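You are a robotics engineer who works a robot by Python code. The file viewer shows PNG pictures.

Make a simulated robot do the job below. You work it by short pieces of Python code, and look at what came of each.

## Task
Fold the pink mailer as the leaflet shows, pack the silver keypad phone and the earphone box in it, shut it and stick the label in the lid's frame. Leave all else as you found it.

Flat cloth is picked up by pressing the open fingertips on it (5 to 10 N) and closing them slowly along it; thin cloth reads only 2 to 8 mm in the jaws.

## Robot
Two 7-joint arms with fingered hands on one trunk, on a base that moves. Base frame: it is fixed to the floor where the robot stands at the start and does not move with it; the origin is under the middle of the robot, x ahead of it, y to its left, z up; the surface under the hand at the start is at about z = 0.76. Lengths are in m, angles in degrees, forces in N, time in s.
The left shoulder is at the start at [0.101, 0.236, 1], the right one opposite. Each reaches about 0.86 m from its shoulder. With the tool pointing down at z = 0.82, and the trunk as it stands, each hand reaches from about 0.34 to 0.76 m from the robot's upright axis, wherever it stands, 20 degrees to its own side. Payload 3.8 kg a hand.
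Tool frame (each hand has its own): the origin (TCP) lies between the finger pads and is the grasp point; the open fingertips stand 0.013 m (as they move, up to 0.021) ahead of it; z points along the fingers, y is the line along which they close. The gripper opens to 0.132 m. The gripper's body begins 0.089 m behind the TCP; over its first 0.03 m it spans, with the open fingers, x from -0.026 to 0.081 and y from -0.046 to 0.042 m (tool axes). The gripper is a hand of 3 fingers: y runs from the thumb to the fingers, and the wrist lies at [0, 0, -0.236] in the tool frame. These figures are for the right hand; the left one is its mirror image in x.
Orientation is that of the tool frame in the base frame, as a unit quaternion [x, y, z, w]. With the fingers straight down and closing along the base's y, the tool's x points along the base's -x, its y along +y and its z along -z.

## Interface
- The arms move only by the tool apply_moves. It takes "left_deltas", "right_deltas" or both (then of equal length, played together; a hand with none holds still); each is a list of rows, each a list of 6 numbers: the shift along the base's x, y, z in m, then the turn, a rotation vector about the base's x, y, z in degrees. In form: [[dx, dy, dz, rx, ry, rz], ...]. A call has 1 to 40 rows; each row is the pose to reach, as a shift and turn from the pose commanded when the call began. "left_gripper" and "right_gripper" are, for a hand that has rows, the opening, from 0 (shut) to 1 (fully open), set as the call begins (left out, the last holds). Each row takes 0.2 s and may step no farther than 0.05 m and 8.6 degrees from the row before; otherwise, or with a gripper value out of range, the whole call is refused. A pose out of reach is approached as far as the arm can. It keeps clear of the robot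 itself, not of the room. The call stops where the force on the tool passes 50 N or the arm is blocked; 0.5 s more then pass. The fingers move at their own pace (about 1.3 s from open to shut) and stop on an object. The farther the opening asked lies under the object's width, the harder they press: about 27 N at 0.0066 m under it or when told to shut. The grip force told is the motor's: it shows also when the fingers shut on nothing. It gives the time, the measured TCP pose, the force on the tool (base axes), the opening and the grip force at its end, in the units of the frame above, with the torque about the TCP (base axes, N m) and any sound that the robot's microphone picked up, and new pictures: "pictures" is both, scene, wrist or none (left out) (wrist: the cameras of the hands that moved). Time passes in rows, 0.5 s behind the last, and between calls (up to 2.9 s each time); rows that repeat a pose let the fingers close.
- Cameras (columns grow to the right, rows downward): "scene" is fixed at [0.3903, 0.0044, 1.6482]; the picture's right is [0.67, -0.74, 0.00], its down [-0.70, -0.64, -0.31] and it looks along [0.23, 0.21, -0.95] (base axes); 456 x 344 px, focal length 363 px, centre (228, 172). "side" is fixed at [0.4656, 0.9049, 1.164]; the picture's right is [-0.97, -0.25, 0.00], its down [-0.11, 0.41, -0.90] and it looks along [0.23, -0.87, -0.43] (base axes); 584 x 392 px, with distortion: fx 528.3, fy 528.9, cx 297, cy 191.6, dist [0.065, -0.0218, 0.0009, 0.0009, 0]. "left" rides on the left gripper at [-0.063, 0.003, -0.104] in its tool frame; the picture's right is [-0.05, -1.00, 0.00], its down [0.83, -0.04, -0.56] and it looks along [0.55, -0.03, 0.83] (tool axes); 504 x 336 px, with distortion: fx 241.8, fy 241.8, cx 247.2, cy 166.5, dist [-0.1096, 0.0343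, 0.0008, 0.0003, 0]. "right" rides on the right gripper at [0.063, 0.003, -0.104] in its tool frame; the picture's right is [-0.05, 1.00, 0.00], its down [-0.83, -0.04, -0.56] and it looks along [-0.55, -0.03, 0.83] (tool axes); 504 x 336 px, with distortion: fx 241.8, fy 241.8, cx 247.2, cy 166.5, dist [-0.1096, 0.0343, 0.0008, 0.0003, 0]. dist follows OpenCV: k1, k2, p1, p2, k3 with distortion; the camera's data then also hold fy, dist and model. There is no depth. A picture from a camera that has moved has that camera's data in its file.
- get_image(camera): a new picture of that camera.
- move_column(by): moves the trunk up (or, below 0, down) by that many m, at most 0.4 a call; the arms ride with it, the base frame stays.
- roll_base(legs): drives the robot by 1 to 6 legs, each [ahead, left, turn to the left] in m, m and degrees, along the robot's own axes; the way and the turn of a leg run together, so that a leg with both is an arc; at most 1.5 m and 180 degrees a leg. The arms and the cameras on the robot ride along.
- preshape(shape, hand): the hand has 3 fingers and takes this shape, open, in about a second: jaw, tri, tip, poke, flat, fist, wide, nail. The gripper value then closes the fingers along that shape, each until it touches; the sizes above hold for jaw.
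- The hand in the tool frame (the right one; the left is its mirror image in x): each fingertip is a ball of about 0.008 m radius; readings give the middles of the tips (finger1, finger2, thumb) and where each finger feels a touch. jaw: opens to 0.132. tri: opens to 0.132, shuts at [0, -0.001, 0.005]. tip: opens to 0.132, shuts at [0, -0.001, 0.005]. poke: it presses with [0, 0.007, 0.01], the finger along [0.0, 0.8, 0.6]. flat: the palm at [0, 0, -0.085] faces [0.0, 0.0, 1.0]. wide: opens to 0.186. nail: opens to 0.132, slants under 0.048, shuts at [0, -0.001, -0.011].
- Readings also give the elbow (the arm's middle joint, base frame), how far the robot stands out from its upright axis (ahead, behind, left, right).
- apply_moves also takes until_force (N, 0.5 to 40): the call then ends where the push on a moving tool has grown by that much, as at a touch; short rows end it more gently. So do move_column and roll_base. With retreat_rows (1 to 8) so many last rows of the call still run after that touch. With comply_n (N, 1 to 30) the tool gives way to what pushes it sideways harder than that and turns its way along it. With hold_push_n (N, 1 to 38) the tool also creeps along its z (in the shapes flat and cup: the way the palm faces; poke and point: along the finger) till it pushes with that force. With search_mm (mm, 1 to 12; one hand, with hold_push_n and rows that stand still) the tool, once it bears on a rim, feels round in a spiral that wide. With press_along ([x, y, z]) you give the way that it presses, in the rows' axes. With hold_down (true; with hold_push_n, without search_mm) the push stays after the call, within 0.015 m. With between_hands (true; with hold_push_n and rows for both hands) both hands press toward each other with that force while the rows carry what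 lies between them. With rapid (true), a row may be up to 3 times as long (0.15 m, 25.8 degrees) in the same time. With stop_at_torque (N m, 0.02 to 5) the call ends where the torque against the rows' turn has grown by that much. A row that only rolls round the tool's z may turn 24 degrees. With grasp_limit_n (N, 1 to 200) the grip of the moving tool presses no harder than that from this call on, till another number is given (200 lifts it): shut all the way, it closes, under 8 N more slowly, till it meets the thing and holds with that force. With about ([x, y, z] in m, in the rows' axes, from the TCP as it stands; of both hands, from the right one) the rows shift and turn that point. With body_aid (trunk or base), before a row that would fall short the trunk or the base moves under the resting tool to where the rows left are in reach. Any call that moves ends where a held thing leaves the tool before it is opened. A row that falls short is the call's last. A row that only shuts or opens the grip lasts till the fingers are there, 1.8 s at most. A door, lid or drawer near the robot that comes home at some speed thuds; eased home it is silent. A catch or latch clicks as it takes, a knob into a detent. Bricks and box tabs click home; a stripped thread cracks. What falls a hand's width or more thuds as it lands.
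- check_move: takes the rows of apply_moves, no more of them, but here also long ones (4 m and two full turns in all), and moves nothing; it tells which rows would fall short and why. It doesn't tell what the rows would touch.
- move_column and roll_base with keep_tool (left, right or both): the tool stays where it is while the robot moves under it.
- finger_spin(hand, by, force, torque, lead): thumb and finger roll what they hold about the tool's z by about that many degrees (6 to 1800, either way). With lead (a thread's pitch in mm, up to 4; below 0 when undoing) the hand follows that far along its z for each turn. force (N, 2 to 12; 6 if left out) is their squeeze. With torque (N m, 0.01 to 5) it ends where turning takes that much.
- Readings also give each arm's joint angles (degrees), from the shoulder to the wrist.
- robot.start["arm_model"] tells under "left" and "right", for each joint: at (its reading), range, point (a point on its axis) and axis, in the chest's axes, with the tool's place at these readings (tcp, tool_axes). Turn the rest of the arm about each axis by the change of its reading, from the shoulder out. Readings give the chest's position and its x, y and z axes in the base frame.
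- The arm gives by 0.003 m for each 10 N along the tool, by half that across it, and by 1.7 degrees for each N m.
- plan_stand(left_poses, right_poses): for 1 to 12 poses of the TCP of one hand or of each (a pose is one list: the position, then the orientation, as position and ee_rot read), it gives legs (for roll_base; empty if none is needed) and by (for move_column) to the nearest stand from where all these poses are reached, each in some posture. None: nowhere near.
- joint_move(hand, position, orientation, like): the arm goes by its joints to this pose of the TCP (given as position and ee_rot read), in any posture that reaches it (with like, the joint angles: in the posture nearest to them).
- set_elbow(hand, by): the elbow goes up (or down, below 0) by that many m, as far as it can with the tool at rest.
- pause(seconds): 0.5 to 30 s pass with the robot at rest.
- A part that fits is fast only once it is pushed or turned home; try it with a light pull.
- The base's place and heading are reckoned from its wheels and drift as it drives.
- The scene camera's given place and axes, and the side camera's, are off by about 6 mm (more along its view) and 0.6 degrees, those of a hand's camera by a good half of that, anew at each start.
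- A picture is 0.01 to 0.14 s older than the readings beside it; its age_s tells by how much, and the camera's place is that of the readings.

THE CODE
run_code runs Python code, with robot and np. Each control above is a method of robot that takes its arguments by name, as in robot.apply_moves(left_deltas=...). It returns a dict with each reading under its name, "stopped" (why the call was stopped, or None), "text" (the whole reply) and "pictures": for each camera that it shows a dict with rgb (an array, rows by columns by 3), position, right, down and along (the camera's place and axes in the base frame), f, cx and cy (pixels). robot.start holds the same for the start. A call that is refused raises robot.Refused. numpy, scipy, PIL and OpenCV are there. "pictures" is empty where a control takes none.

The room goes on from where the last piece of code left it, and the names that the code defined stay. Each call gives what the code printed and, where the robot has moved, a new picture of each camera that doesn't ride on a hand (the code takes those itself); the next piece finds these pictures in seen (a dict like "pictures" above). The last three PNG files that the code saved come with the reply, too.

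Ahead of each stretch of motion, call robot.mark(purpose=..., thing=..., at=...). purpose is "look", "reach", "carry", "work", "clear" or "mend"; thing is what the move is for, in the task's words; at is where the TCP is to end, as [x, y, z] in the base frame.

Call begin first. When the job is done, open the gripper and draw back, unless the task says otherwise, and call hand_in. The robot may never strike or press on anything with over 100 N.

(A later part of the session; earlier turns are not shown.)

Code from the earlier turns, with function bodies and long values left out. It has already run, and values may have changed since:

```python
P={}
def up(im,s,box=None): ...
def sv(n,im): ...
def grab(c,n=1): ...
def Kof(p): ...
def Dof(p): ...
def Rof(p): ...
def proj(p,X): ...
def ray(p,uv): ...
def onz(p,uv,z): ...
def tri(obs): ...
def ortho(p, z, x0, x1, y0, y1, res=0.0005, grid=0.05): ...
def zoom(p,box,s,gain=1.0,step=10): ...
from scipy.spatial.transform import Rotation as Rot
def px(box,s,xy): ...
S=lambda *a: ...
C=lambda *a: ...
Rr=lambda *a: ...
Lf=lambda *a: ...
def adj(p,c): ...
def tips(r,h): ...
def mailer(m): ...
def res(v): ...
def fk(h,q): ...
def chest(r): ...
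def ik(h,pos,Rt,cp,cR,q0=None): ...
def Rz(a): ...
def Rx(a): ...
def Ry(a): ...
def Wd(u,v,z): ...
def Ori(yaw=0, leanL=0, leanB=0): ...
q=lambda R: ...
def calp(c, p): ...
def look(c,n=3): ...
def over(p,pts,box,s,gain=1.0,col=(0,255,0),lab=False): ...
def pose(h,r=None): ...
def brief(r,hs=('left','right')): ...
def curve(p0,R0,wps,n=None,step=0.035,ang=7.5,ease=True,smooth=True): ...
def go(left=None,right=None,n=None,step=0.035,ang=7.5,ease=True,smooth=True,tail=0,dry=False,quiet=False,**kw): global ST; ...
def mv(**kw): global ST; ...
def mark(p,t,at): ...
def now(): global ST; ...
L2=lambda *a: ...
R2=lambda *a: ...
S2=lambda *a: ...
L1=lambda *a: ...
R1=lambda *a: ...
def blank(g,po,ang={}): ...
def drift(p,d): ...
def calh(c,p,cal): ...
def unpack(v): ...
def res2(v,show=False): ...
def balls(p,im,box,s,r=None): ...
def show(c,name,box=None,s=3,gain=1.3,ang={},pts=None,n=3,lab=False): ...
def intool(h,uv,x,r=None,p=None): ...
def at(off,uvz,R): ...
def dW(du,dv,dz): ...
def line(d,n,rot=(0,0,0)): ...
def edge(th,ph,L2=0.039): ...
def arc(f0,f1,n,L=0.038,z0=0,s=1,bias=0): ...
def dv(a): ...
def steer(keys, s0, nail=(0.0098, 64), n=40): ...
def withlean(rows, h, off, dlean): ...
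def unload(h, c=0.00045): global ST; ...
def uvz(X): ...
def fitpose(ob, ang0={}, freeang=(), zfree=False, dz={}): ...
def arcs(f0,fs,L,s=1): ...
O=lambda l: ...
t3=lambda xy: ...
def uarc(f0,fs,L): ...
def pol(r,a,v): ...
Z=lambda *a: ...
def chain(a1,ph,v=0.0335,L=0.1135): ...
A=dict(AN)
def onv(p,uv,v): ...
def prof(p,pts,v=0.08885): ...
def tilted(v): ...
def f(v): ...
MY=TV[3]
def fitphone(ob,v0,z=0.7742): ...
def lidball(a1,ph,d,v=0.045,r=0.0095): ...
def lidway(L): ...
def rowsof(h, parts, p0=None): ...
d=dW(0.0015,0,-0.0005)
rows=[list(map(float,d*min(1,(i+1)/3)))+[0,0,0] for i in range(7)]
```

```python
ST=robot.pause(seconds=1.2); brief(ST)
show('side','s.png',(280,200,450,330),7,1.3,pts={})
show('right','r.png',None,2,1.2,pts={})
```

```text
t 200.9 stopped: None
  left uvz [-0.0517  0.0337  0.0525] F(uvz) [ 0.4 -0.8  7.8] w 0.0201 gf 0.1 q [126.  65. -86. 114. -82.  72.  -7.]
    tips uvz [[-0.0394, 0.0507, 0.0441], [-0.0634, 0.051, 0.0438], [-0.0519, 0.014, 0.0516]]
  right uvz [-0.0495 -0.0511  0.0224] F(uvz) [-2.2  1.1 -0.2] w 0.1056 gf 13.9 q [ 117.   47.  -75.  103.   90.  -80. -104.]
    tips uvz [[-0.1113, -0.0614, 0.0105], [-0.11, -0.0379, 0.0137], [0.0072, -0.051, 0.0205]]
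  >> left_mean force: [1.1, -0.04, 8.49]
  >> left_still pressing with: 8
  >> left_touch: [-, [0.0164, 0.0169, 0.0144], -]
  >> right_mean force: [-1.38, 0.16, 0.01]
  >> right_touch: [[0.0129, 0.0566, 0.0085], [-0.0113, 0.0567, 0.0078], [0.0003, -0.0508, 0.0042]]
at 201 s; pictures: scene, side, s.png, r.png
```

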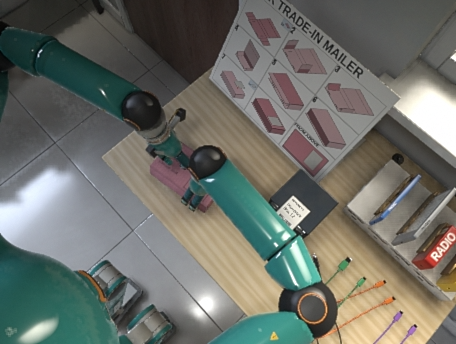

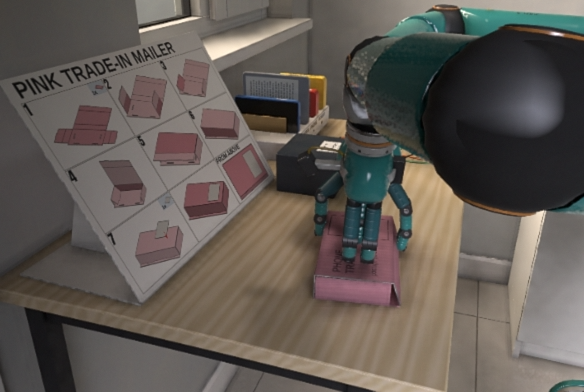

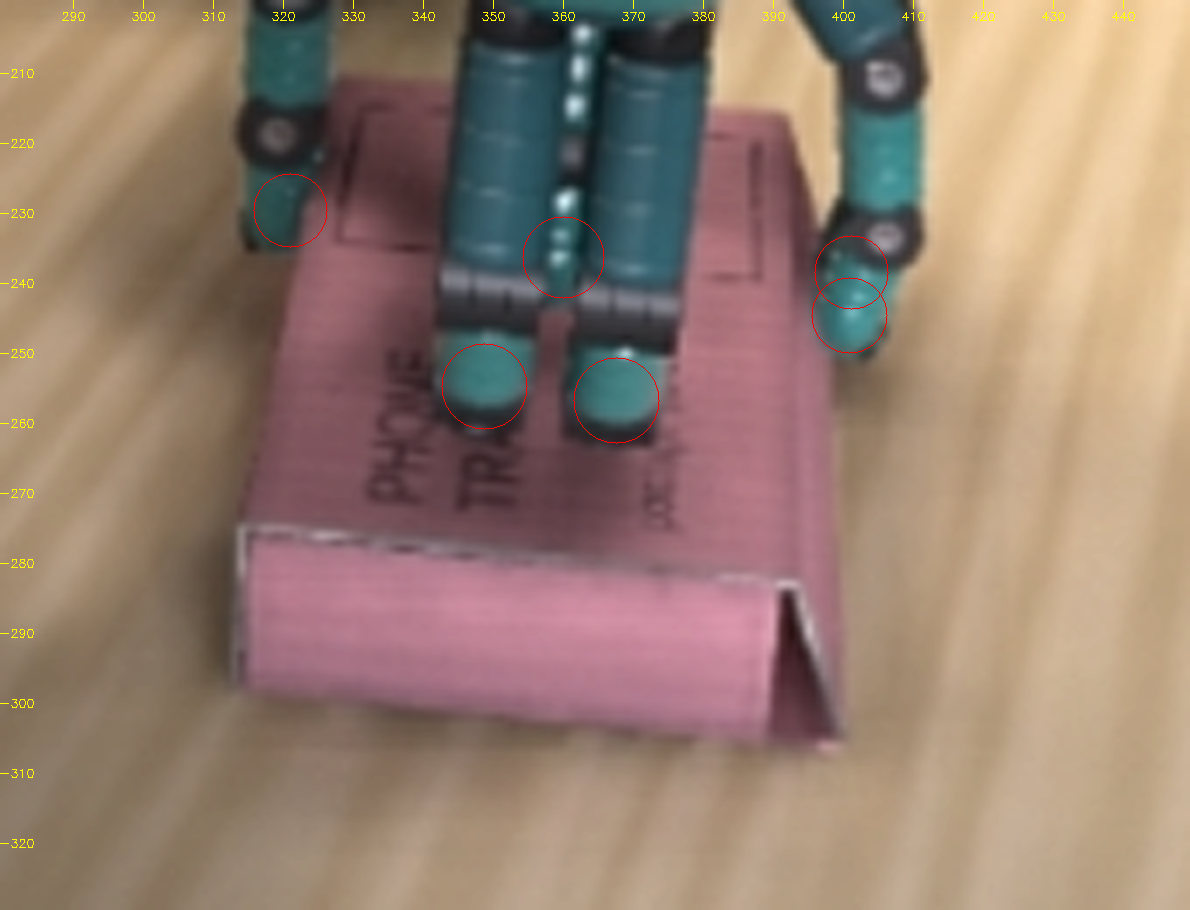

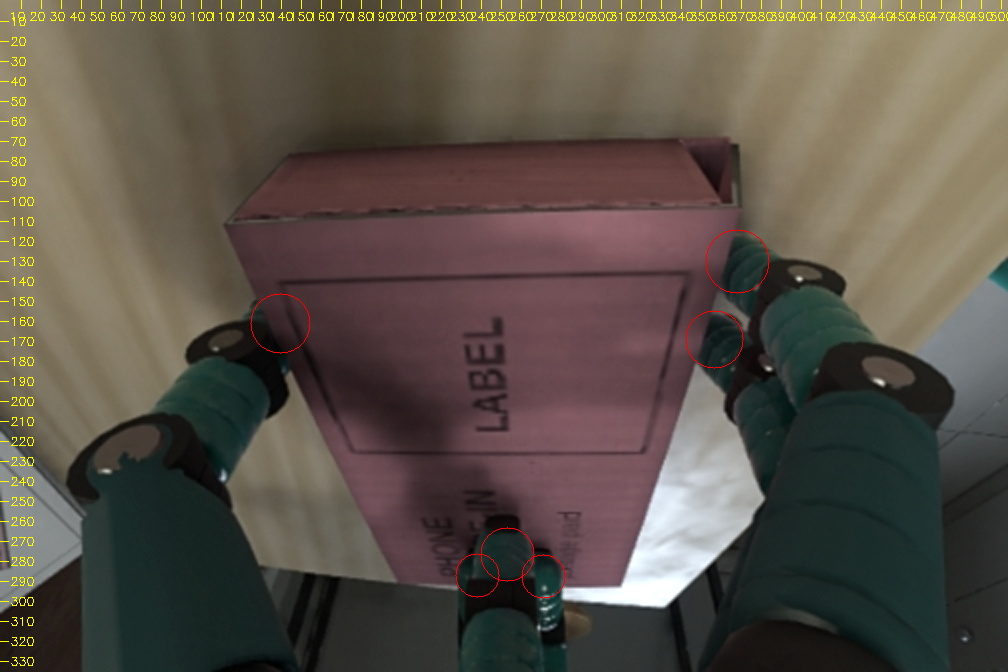

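```python
p,R=pose('right'); th=tips(ST,'right')[2]
Rd=Rz(np.degrees(MY))@Ry(1.9)@Rz(-np.degrees(MY))
dp=(th+Rd@(p-th))-p; rv=np.degrees(Rot.from_matrix(Rd).as_rotvec())
print('finger rise',(th+Rd@(tips(ST,'right')[0]-th))-tips(ST,'right')[0])
rr=[[float(x) for x in list(dp*k)+list(rv*k)] for k in (0,0.5,1)]
lr=[[0,0,z,0,0,0] for z in (0.002,0.0045,0.005)]
mark('mend','front flap tabs over the lip',p+dp)
r=mv(left_deltas=lr,right_deltas=rr,right_gripper=0.852)
show('side','s.png',(280,200,450,330),7,1.3,pts={})
```

```text
finger rise [-0.0003 -0.      0.0039]
t 201.9 stopped: None
  left uvz [-0.0504  0.0347  0.0536] F(uvz) [ 1.3 -1.2  3.6] w 0.0195 gf 0.1 q [126.  65. -85. 114. -81.  72.  -7.]
    tips uvz [[-0.0381, 0.0517, 0.0452], [-0.063, 0.0547, 0.0425], [-0.0506, 0.0151, 0.0527]]
  right uvz [-0.048  -0.0517  0.0246] F(uvz) [-1. -1.  1.] w 0.1107 gf 0.1 q [ 117.   47.  -75.  101.   92.  -81. -105.]
    tips uvz [[-0.1144, -0.0621, 0.0153], [-0.1133, -0.0384, 0.0189], [0.0127, -0.0509, 0.0212]]
  >> left_touch: [-, [0.0157, 0.0212, 0.0162], -]
  >> right_touch: [[0.0117, 0.0607, 0.0086], [-0.0111, 0.059, 0.0093], -]
  >> left joints allow a turn about the tool's z of: [160.0, -180.0]
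  >> right joints allow a turn about the tool's z of: [280.0, -60.0]
at 202 s; pictures: scene, side, s.png
```

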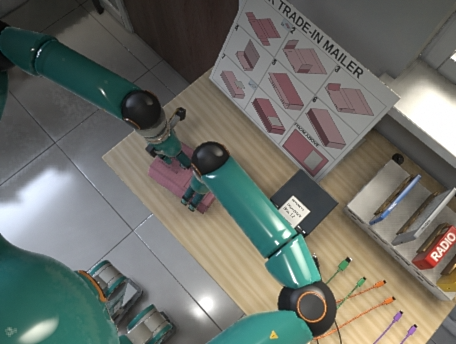

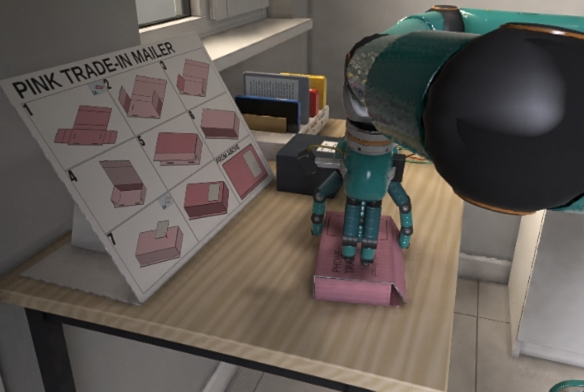

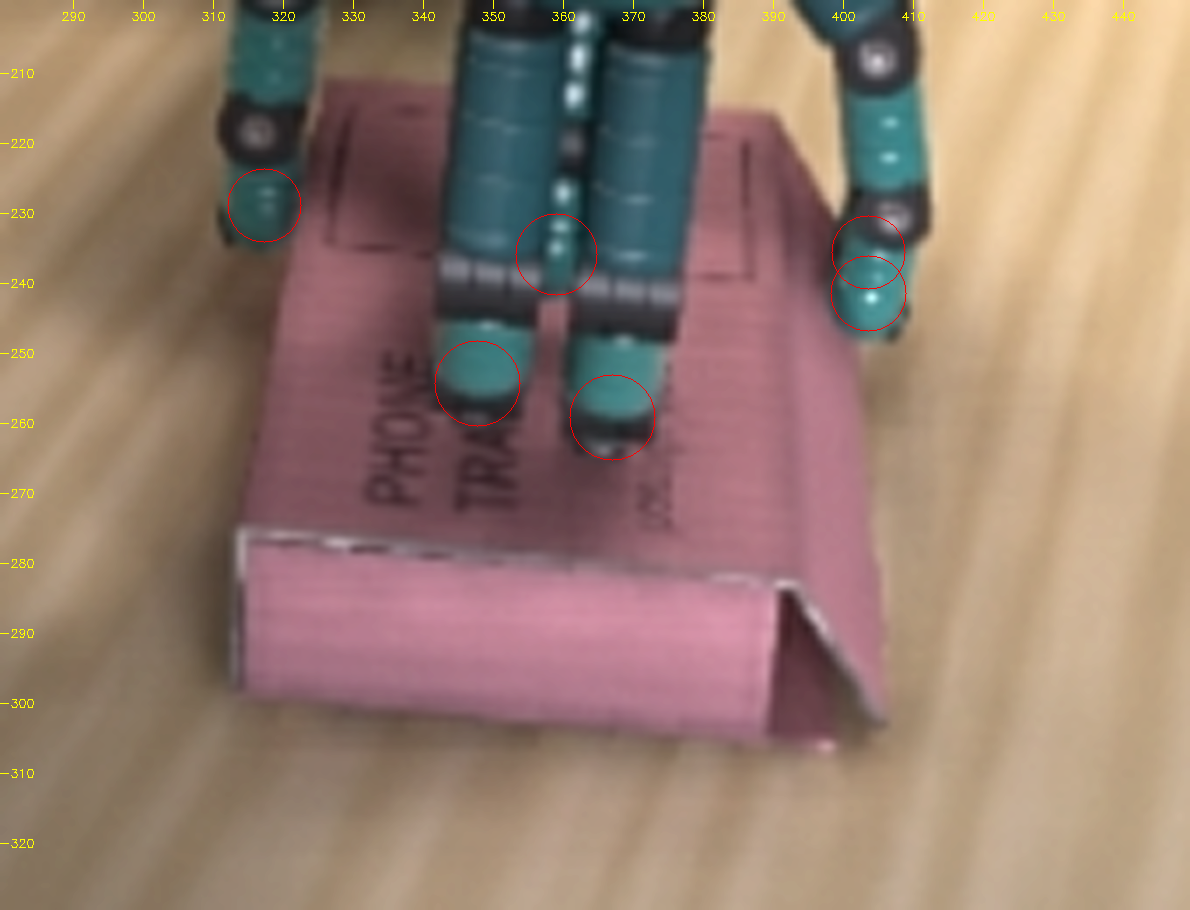

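```python
r=mv(left_deltas=[[0,0,0.004,0,0,0],[0,0,0.0058,0,0,0]],right_deltas=[[0.]*6]*2,right_gripper=0.0,grasp_limit_n=12)
ST=robot.pause(seconds=0.8); brief(ST)
show('side','s.png',(280,200,450,330),7,1.3,pts={})
show('right','r.png',None,2,1.2,pts={})
```

```text
t 202.8 stopped: None
  left uvz [-0.0507  0.0348  0.0586] F(uvz) [ 0.1 -0.9 -0.5] w 0.02 gf 0.1 q [126.  65. -85. 114. -81.  73.  -8.]
    tips uvz [[-0.0384, 0.0518, 0.0502], [-0.0626, 0.0512, 0.0489], [-0.0509, 0.0151, 0.0577]]
  right uvz [-0.0475 -0.0515  0.0246] F(uvz) [1.1 0.4 2.3] w 0.1103 gf 12.1 q [ 117.   47.  -75.  101.   92.  -81. -105.]
    tips uvz [[-0.1085, -0.0618, 0.0136], [-0.1084, -0.0391, 0.0179], [0.011, -0.0512, 0.0211]]
  >> right_touch: [[0.012, 0.0542, 0.0091], [-0.0107, 0.0554, 0.0077], [-0.0005, -0.0513, 0.0053]]
  >> left joints allow a turn about the tool's z of: [160.0, -180.0]
  >> right joints allow a turn about the tool's z of: [280.0, -60.0]
t 203.6 stopped: None
  left uvz [-0.0506  0.0347  0.0586] F(uvz) [ 0.2 -0.8 -0.4] w 0.0198 gf 0.0 q [126.  65. -85. 114. -81.  73.  -8.]
    tips uvz [[-0.0383, 0.0518, 0.0502], [-0.0625, 0.0512, 0.0489], [-0.0508, 0.0151, 0.0577]]
  right uvz [-0.0482 -0.0521  0.0242] F(uvz) [0.3 0.8 1.3] w 0.1072 gf 11.5 q [ 117.   47.  -75.  102.   92.  -81. -105.]
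    tips uvz [[-0.1093, -0.0623, 0.013], [-0.1078, -0.0389, 0.0177], [0.0091, -0.0521, 0.0211]]
  >> left_mean force: [-0.08, 0.26, -0.17]
  >> right_mean force: [0.71, 0.04, 0.78]
  >> right_touch: [[0.0117, 0.0559, 0.0091], [-0.011, 0.0553, 0.0078], [0.0003, -0.0508, 0.0046]]
at 204 s; pictures: scene, side, s.png, r.png
```

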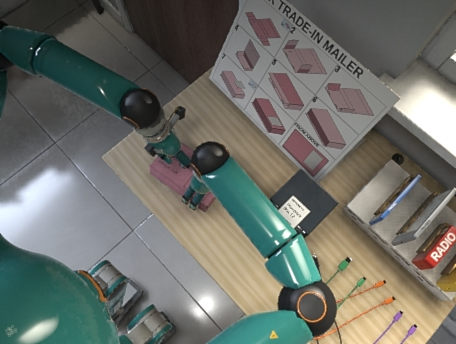

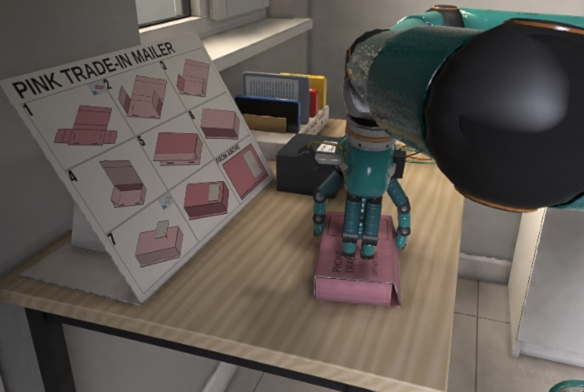

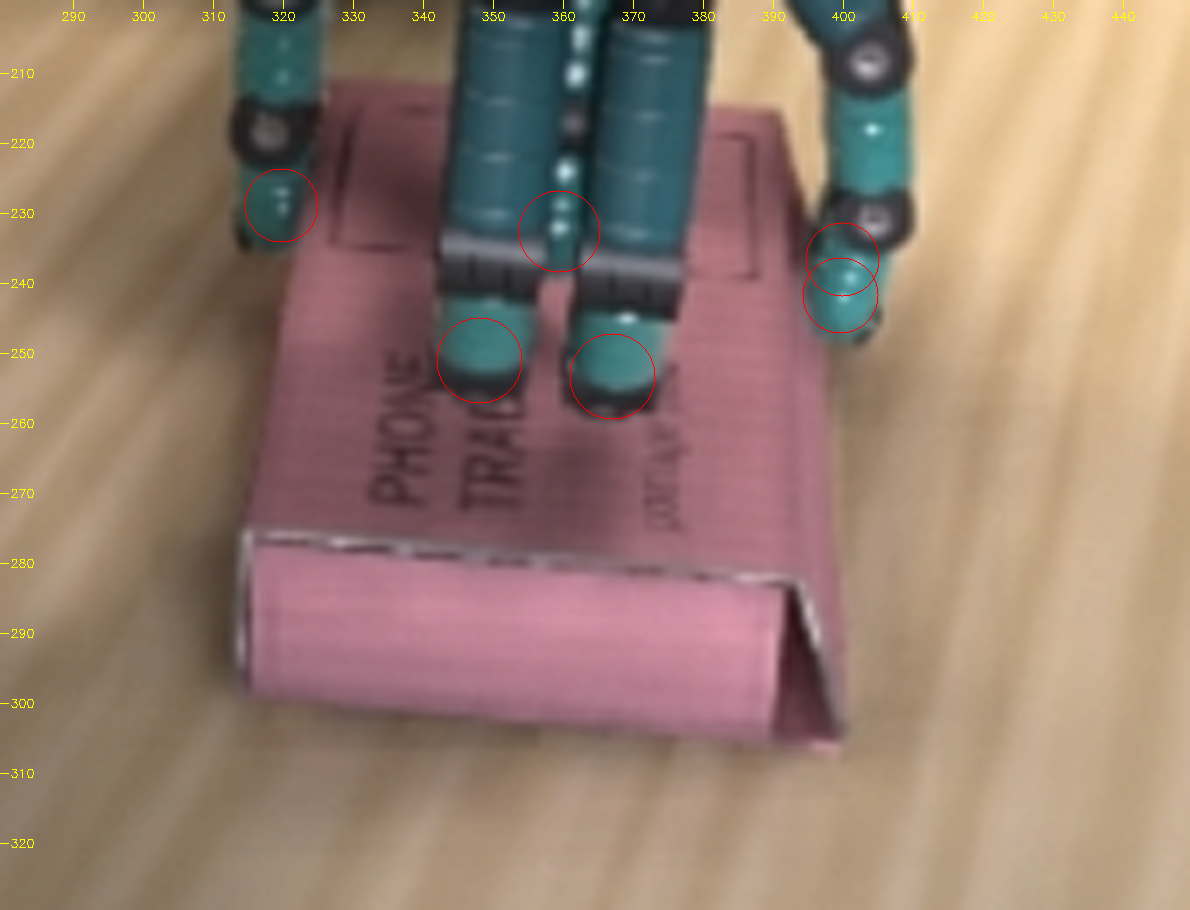

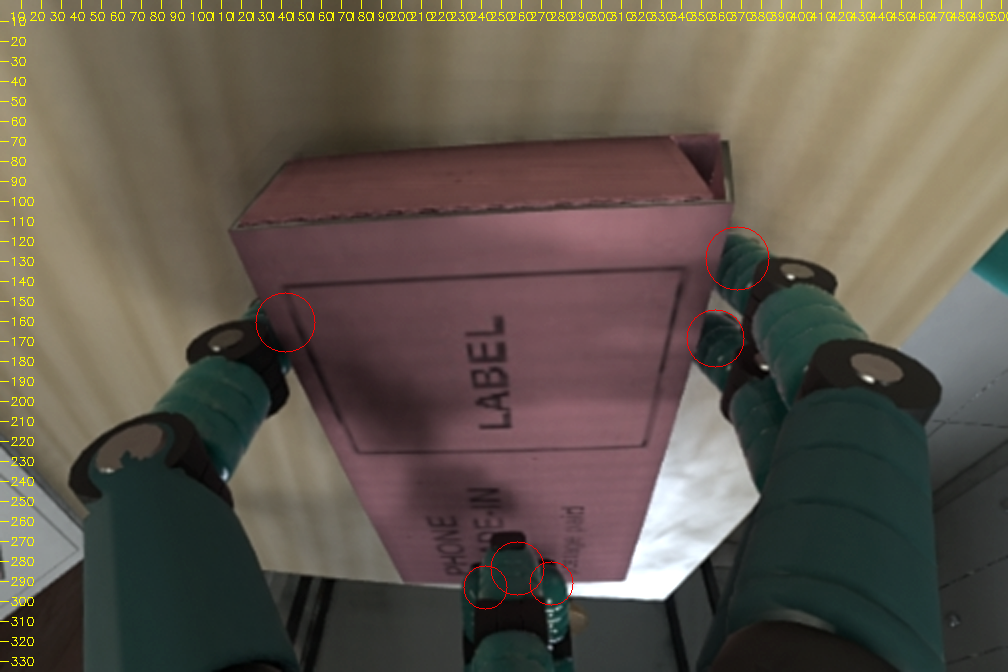

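```python
show('side','s.png',(378,272,412,314),24,1.4,pts={},n=6)
show('right','r.png',(325,55,385,125),14,1.6,pts={},n=6)
show('scene','c.png',(135,145,225,225),11,1.4,pts={},n=6)
```

```text
at 204 s; pictures: s.png, r.png, c.png
```

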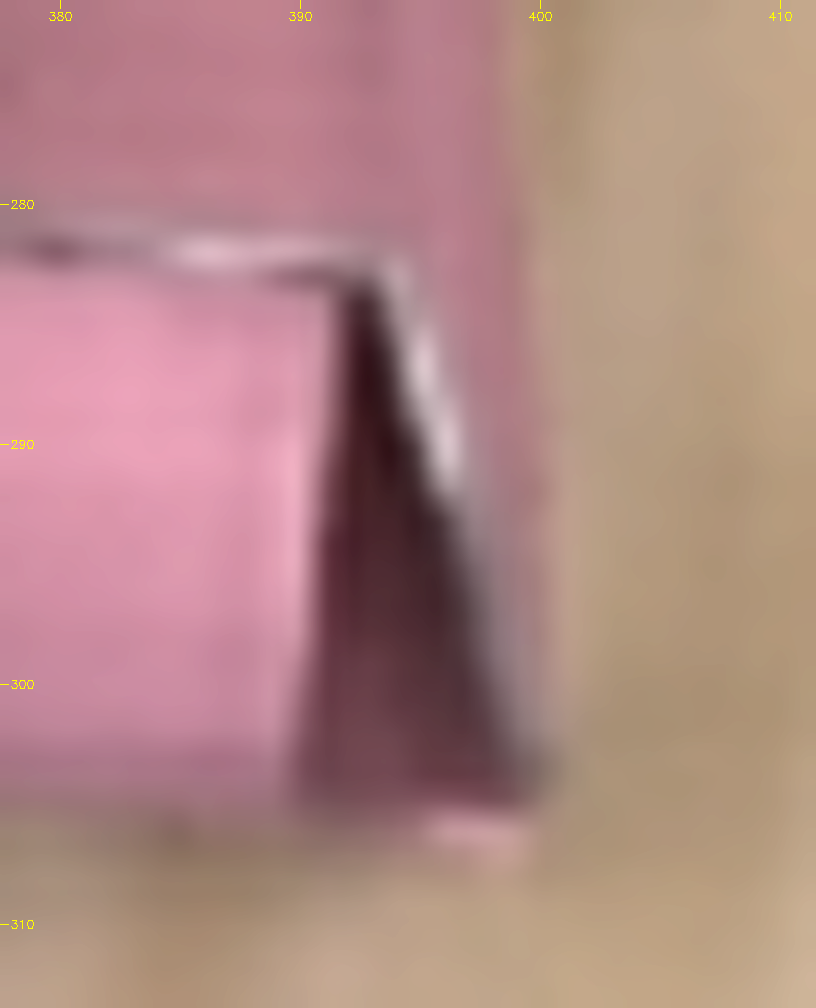

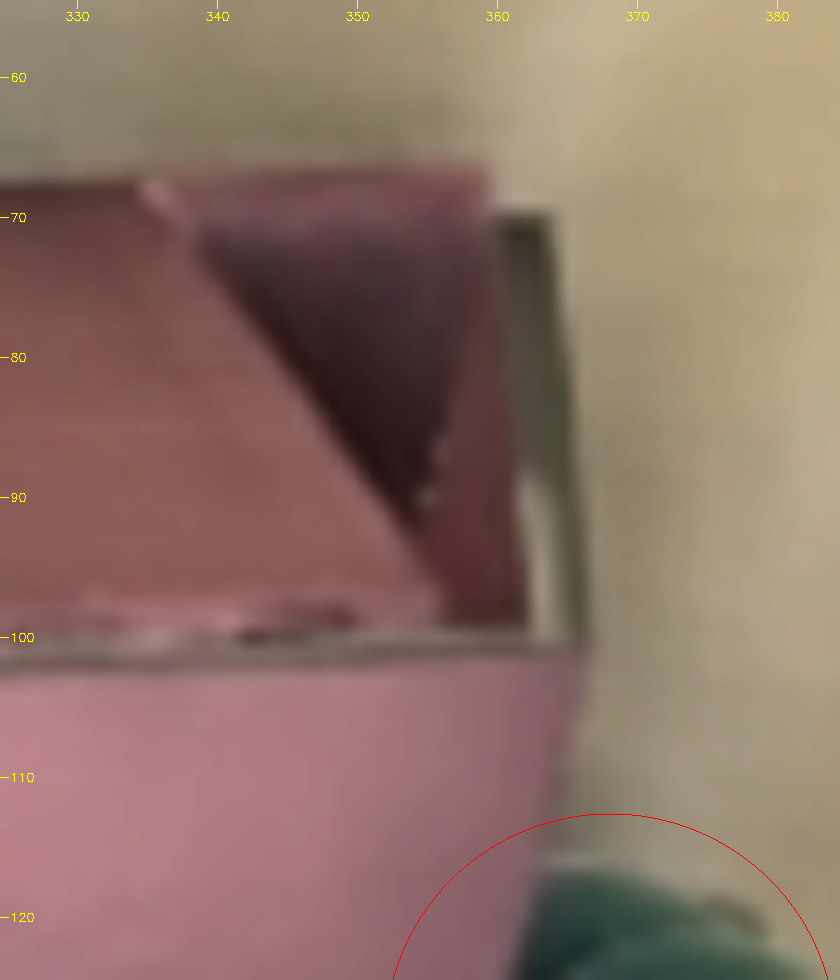

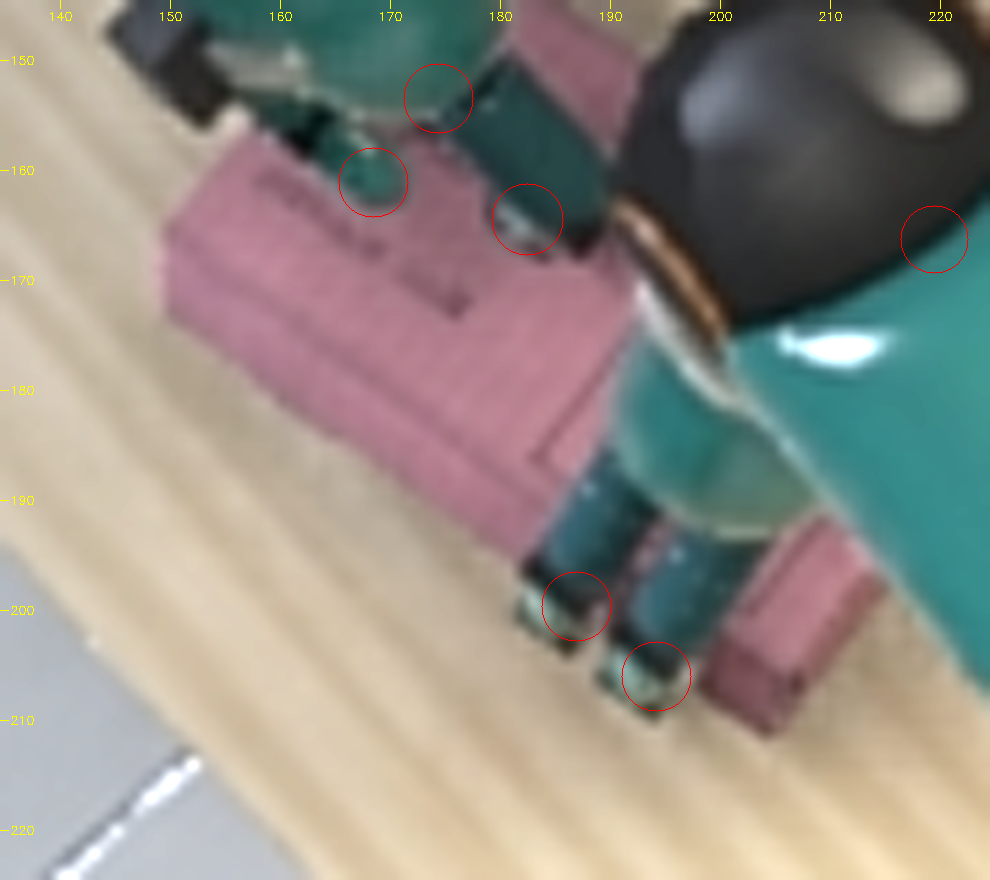

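```python
def pitch_rows(deg,ks):
    p,R=pose('right'); th=tips(ST,'right')[2]
    Rd=Rz(np.degrees(MY))@Ry(deg)@Rz(-np.degrees(MY))
    dp=(th+Rd@(p-th))-p; rv=np.degrees(Rot.from_matrix(Rd).as_rotvec())
    return [[float(x) for x in list(dp*k)+list(rv*k)] for k in ks]
r=mv(right_deltas=pitch_rows(2.0,(0.3,0.7,1)),right_gripper=0.835)
show('side','s.png',(280,200,450,330),7,1.3,pts={})
show('right','r.png',(325,45,395,125),12,1.6,pts={},n=6)
```

```text
t 204.6 stopped: None
  left uvz [-0.0507  0.0347  0.0586] F(uvz) [-0.3  0.7 -0.3] w 0.0198 gf 0.0 q [126.  65. -85. 114. -81.  73.  -8.]
    tips uvz [[-0.0384, 0.0517, 0.0502], [-0.0626, 0.0511, 0.0489], [-0.0509, 0.015, 0.0577]]
  right uvz [-0.0485 -0.0513  0.0266] F(uvz) [-0.8 -0.9 -0.1] w 0.1106 gf 0.1 q [ 117.   46.  -75.   99.   94.  -82. -107.]
    tips uvz [[-0.1129, -0.0623, 0.0191], [-0.1116, -0.0379, 0.022], [0.0114, -0.0514, 0.0222]]
  >> right_touch: [[0.0114, 0.058, 0.0091], [-0.0106, 0.0569, 0.0086], [-0.0005, -0.0522, 0.0047]]
  >> right joints allow a turn about the tool's z of: [280.0, -60.0]
at 205 s; pictures: scene, side, s.png, r.png
```

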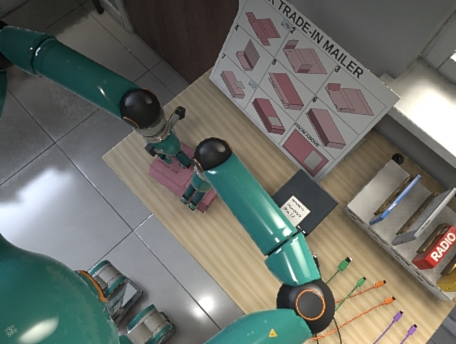

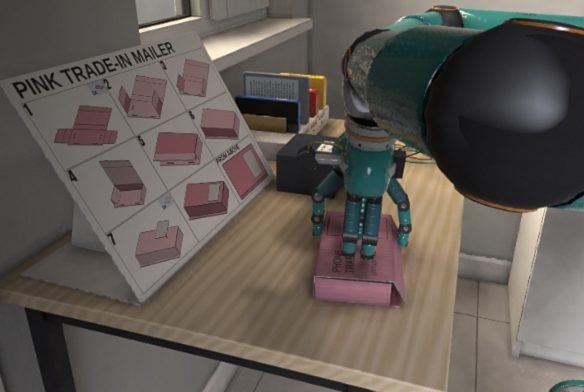

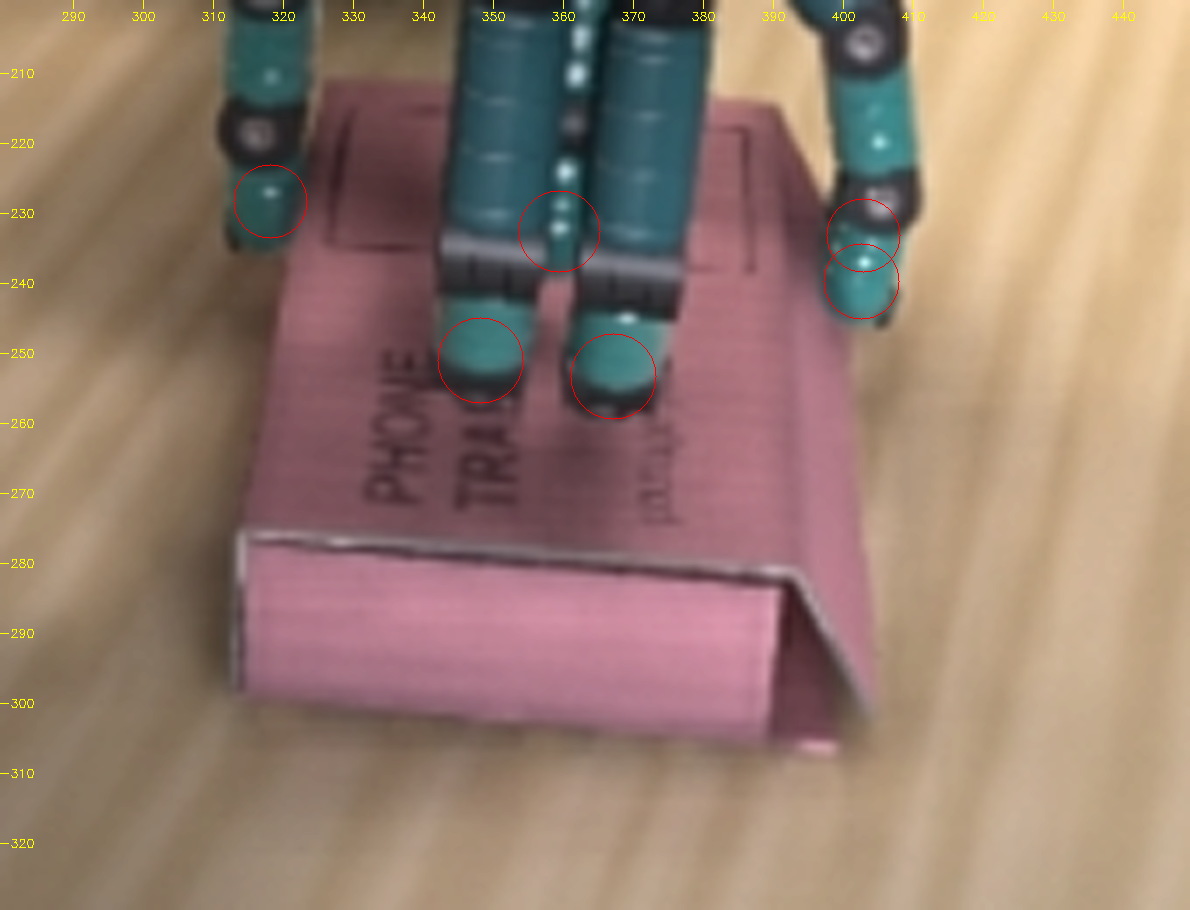

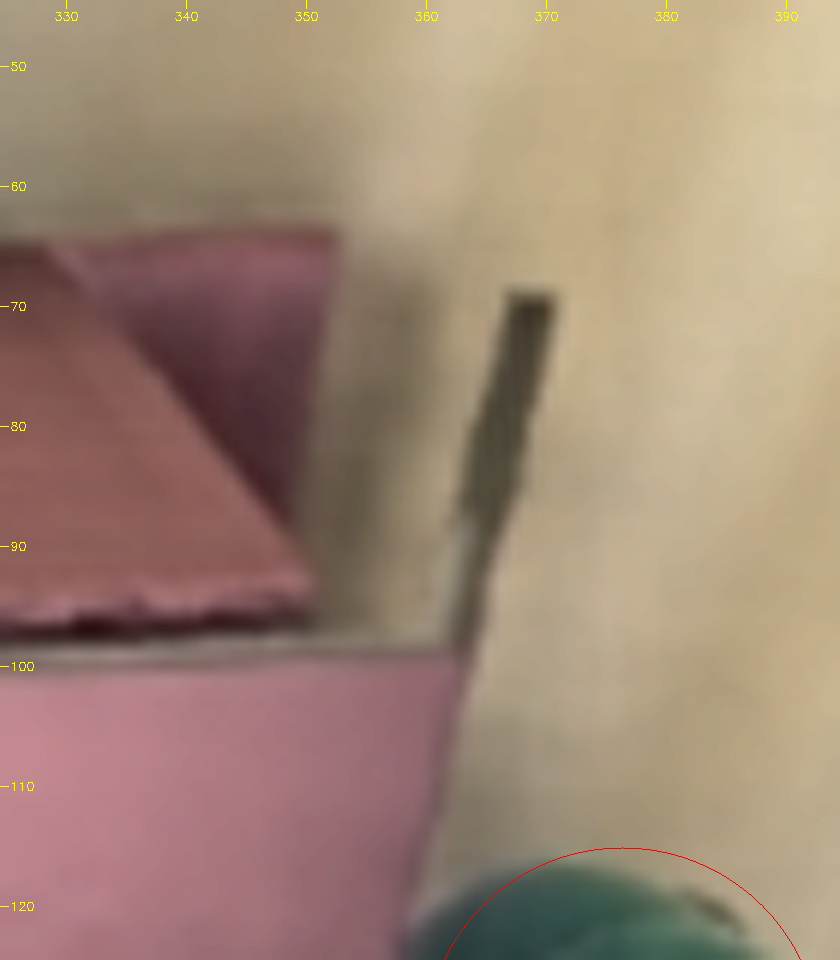

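```python
r=mv(right_deltas=pitch_rows(1.3,(1,1)),right_gripper=0.0,grasp_limit_n=7.8)
show('side','s.png',(280,200,450,330),7,1.3,pts={})
show('right','r.png',(315,45,395,125),12,1.6,pts={},n=6)
```

```text
t 205.4 stopped: None
  left uvz [-0.0506  0.0347  0.0585] F(uvz) [ 0.4  0.4 -0.6] w 0.0198 gf 0.1 q [126.  65. -85. 114. -81.  73.  -8.]
    tips uvz [[-0.0383, 0.0518, 0.0501], [-0.0625, 0.0512, 0.0488], [-0.0508, 0.0151, 0.0576]]
  right uvz [-0.0476 -0.0505  0.027 ] F(uvz) [ 1.  -0.2 -0.2] w 0.11 gf 8.1 q [ 117.   46.  -74.   98.   95.  -82. -108.]
    tips uvz [[-0.1106, -0.0599, 0.0197], [-0.1098, -0.0376, 0.0238], [0.0096, -0.0505, 0.021]]
  >> right_touch: [[0.0118, 0.0564, 0.0093], [-0.0108, 0.0556, 0.0072], [0.0002, -0.0501, 0.0054]]
  >> right joints allow a turn about the tool's z of: [280.0, -60.0]
at 206 s; pictures: scene, side, s.png, r.png
```

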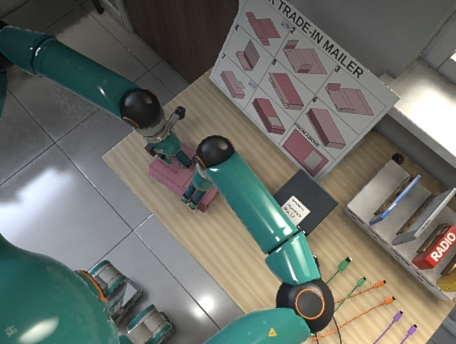

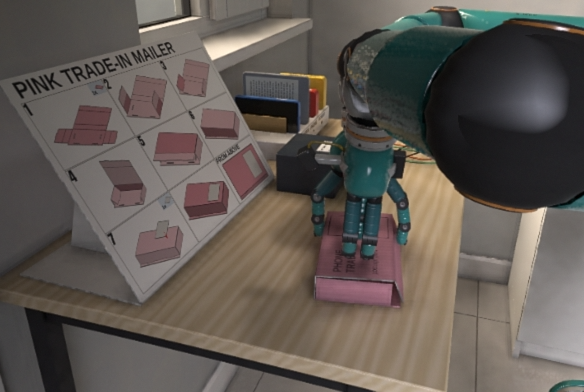

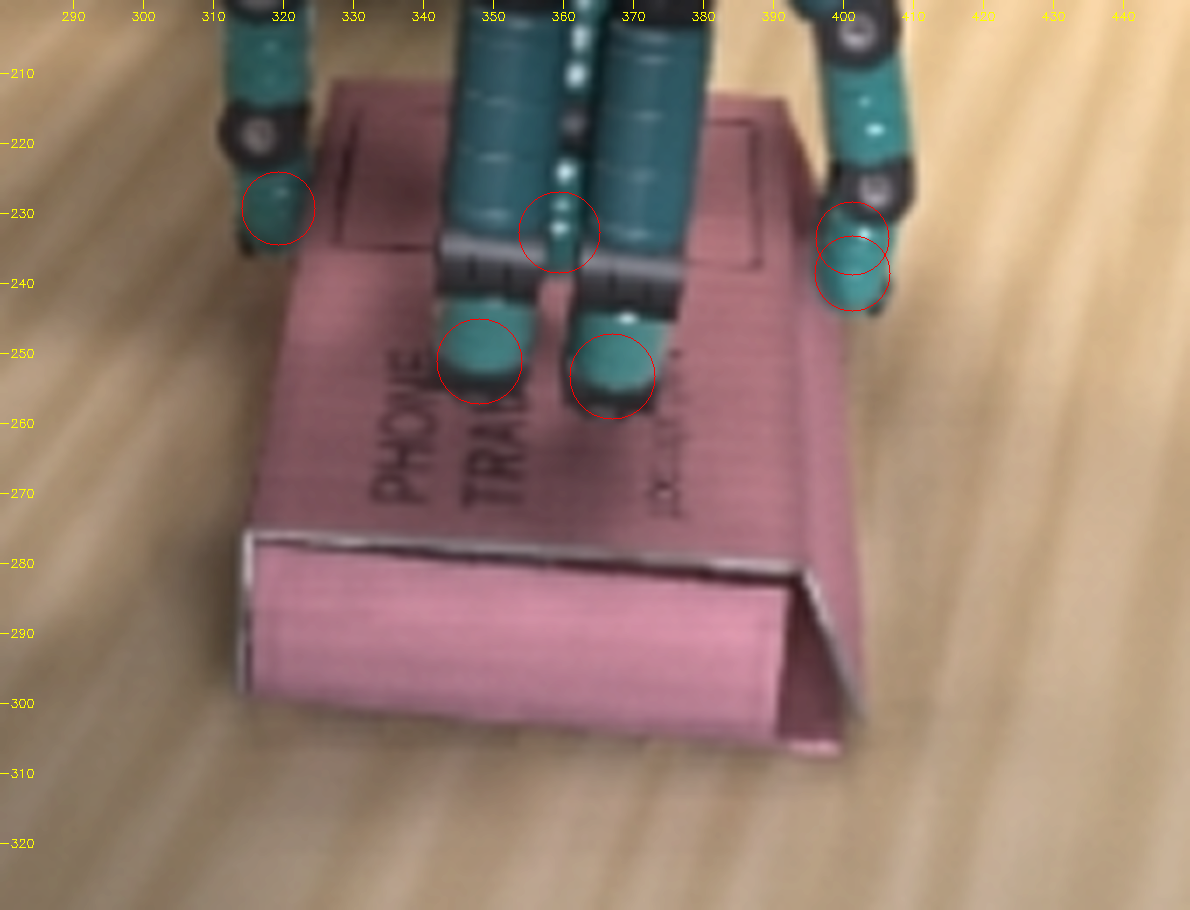

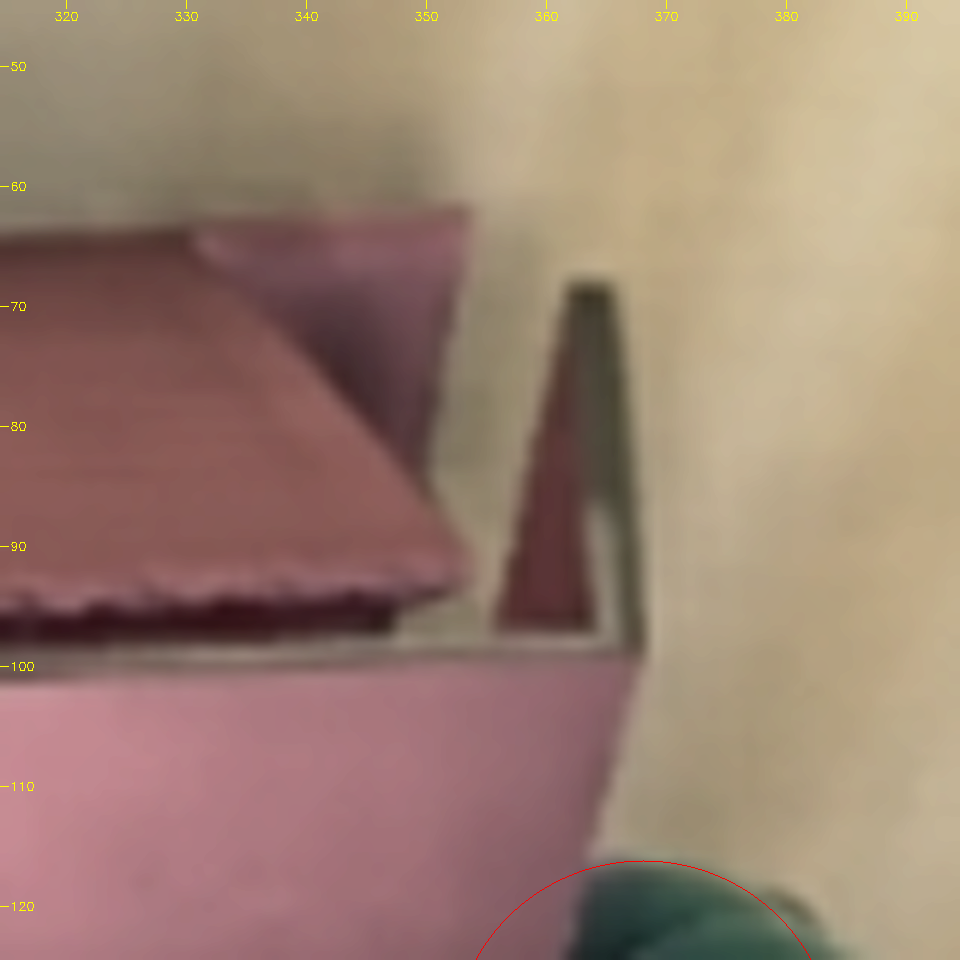

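```python
r=mv(right_deltas=[[0.]*6]*3,right_gripper=0.0,grasp_limit_n=15)
show('side','s.png',(280,200,450,330),7,1.3,pts={})
show('right','r.png',(305,45,385,125),12,1.6,pts={},n=6)
```

```text
t 206.7 stopped: None
  left uvz [-0.0507  0.0348  0.0585] F(uvz) [-0.1 -0.2  0.2] w 0.0198 gf 0.0 q [126.  65. -85. 114. -81.  73.  -8.]
    tips uvz [[-0.0384, 0.0518, 0.0501], [-0.0626, 0.0512, 0.0488], [-0.0509, 0.0151, 0.0576]]
  right uvz [-0.0478 -0.0505  0.0272] F(uvz) [-0.6 -0.1 -0.6] w 0.1007 gf 15.1 q [ 117.   46.  -74.   98.   95.  -82. -108.]
    tips uvz [[-0.1054, -0.0608, 0.0202], [-0.1054, -0.0371, 0.0241], [0.0051, -0.0503, 0.0211]]
  >> left_mean force: [-0.04, -0.26, 0.16]
  >> right_mean force: [0.19, -0.02, -0.16]
  >> right_touch: [[0.0116, 0.0518, 0.0062], [-0.0115, 0.0511, 0.0061], [-0.0004, -0.046, 0.0056]]
  >> right joints allow a turn about the tool's z of: [280.0, -60.0]
at 207 s; pictures: scene, side, s.png, r.png
```

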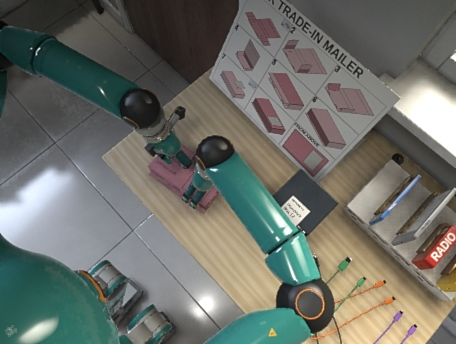

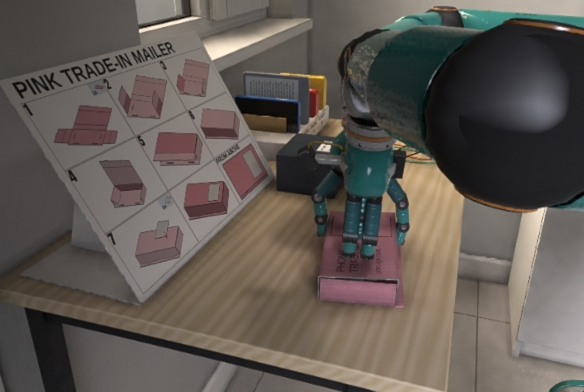

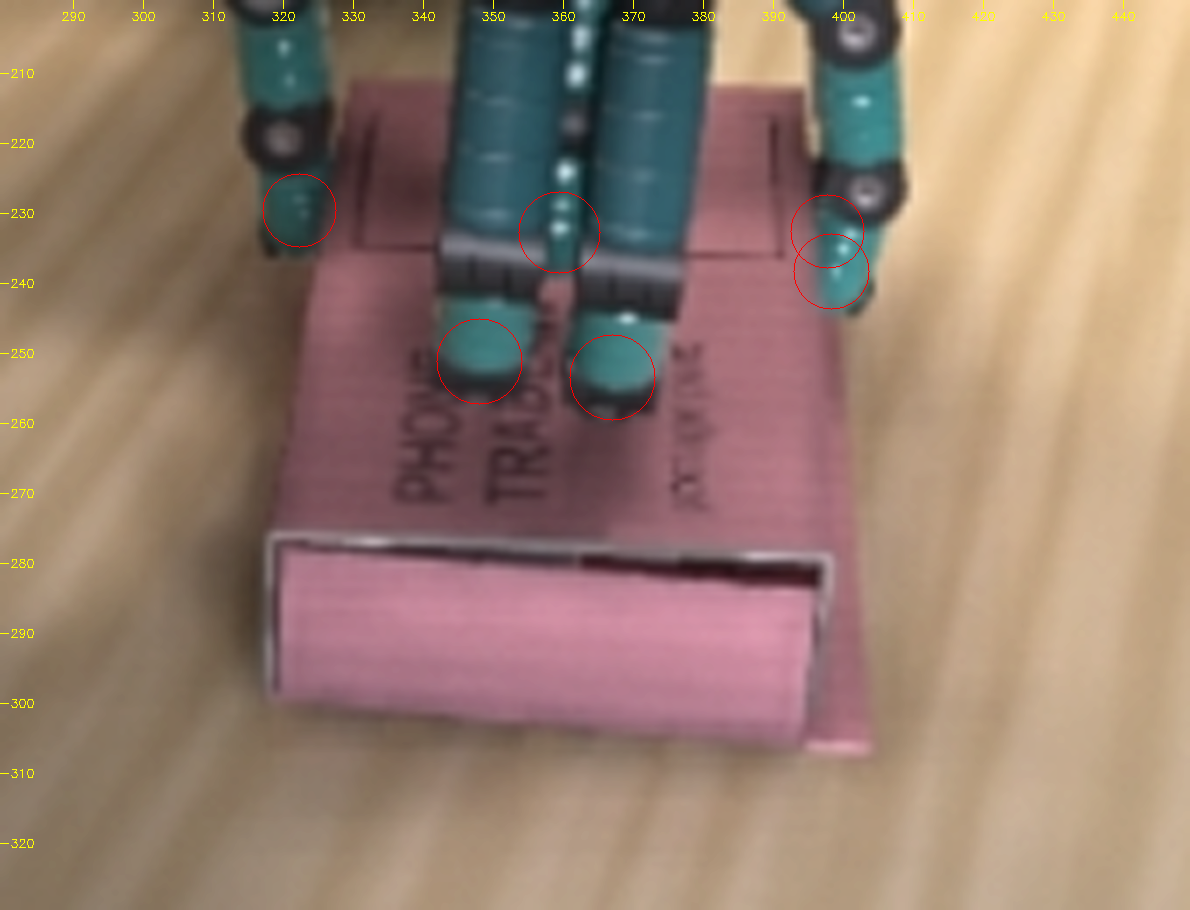

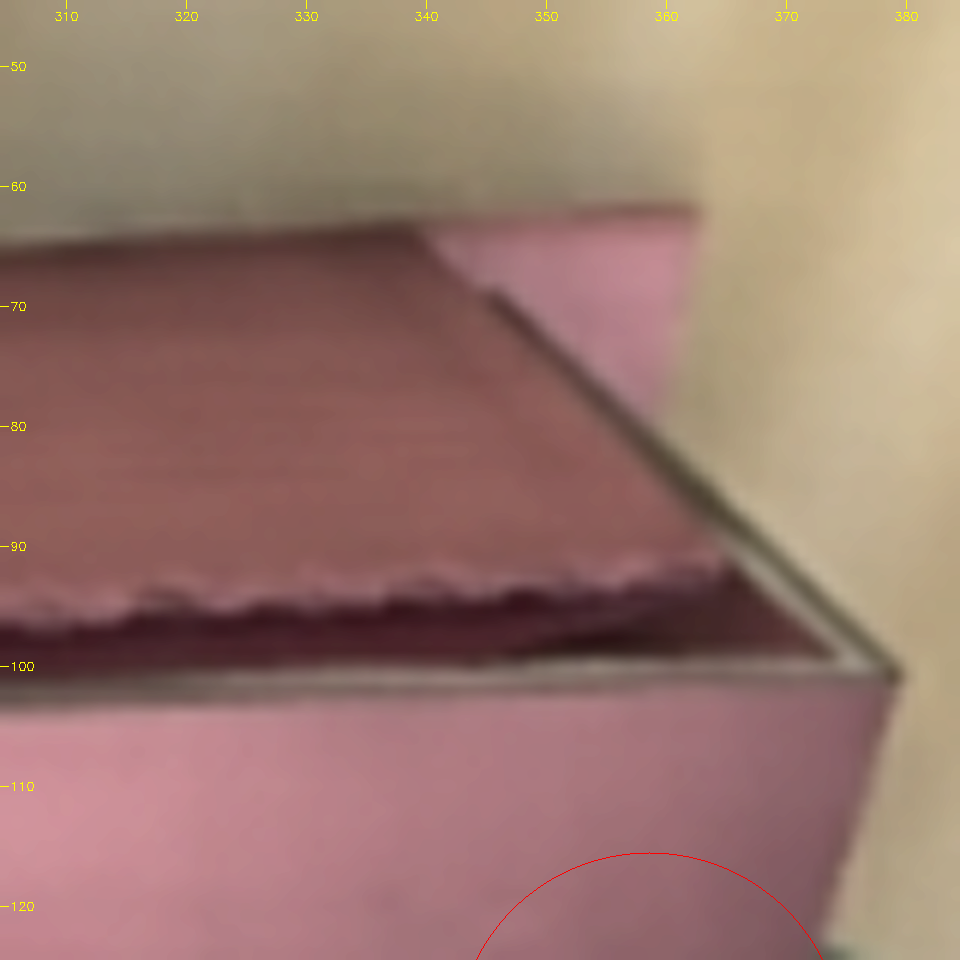

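```python
mark('work','front flap tabs into their slots',pose('left')[0]+[0,0,-0.008])
d=dW(-0.005,0,0)
r=mv(right_deltas=pitch_rows(-2.8,(0.25,0.5,0.8,1,1)),left_deltas=[[float(d[0]*k),float(d[1]*k),z,0,0,0] for k,z in ((1,-0.001),(1,-0.004),(1,-0.007),(1,-0.010),(1,-0.010))])
show('side','s.png',(280,200,450,330),7,1.3,pts={})
show('right','r.png',(305,45,385,125),12,1.6,pts={},n=6)
```

```text
t 207.8 stopped: None
  left uvz [-0.056   0.0356  0.0524] F(uvz) [0.2 1.8 8.3] w 0.02 gf 0.1 q [126.  65. -85. 115. -82.  72.  -6.]
    tips uvz [[-0.0435, 0.0526, 0.0456], [-0.0678, 0.0503, 0.0454], [-0.0562, 0.016, 0.0515]]
  right uvz [-0.049 -0.051  0.025] F(uvz) [-0.1  0.  -0.1] w 0.0998 gf 14.9 q [ 116.   47.  -75.  101.   92.  -81. -106.]
    tips uvz [[-0.1062, -0.0621, 0.0167], [-0.1065, -0.0377, 0.0194], [0.0041, -0.0506, 0.0212]]
  >> left_touch: [[-0.0074, 0.0171, 0.0152], [0.0159, 0.0151, 0.013], -]
  >> right_touch: [[0.0108, 0.0513, 0.0055], [-0.0118, 0.0517, 0.0052], [-0.0003, -0.0461, 0.0055]]
  >> left joints allow a turn about the tool's z of: [160.0, -180.0]
  >> right joints allow a turn about the tool's z of: [280.0, -60.0]
at 208 s; pictures: scene, side, s.png, r.png
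```

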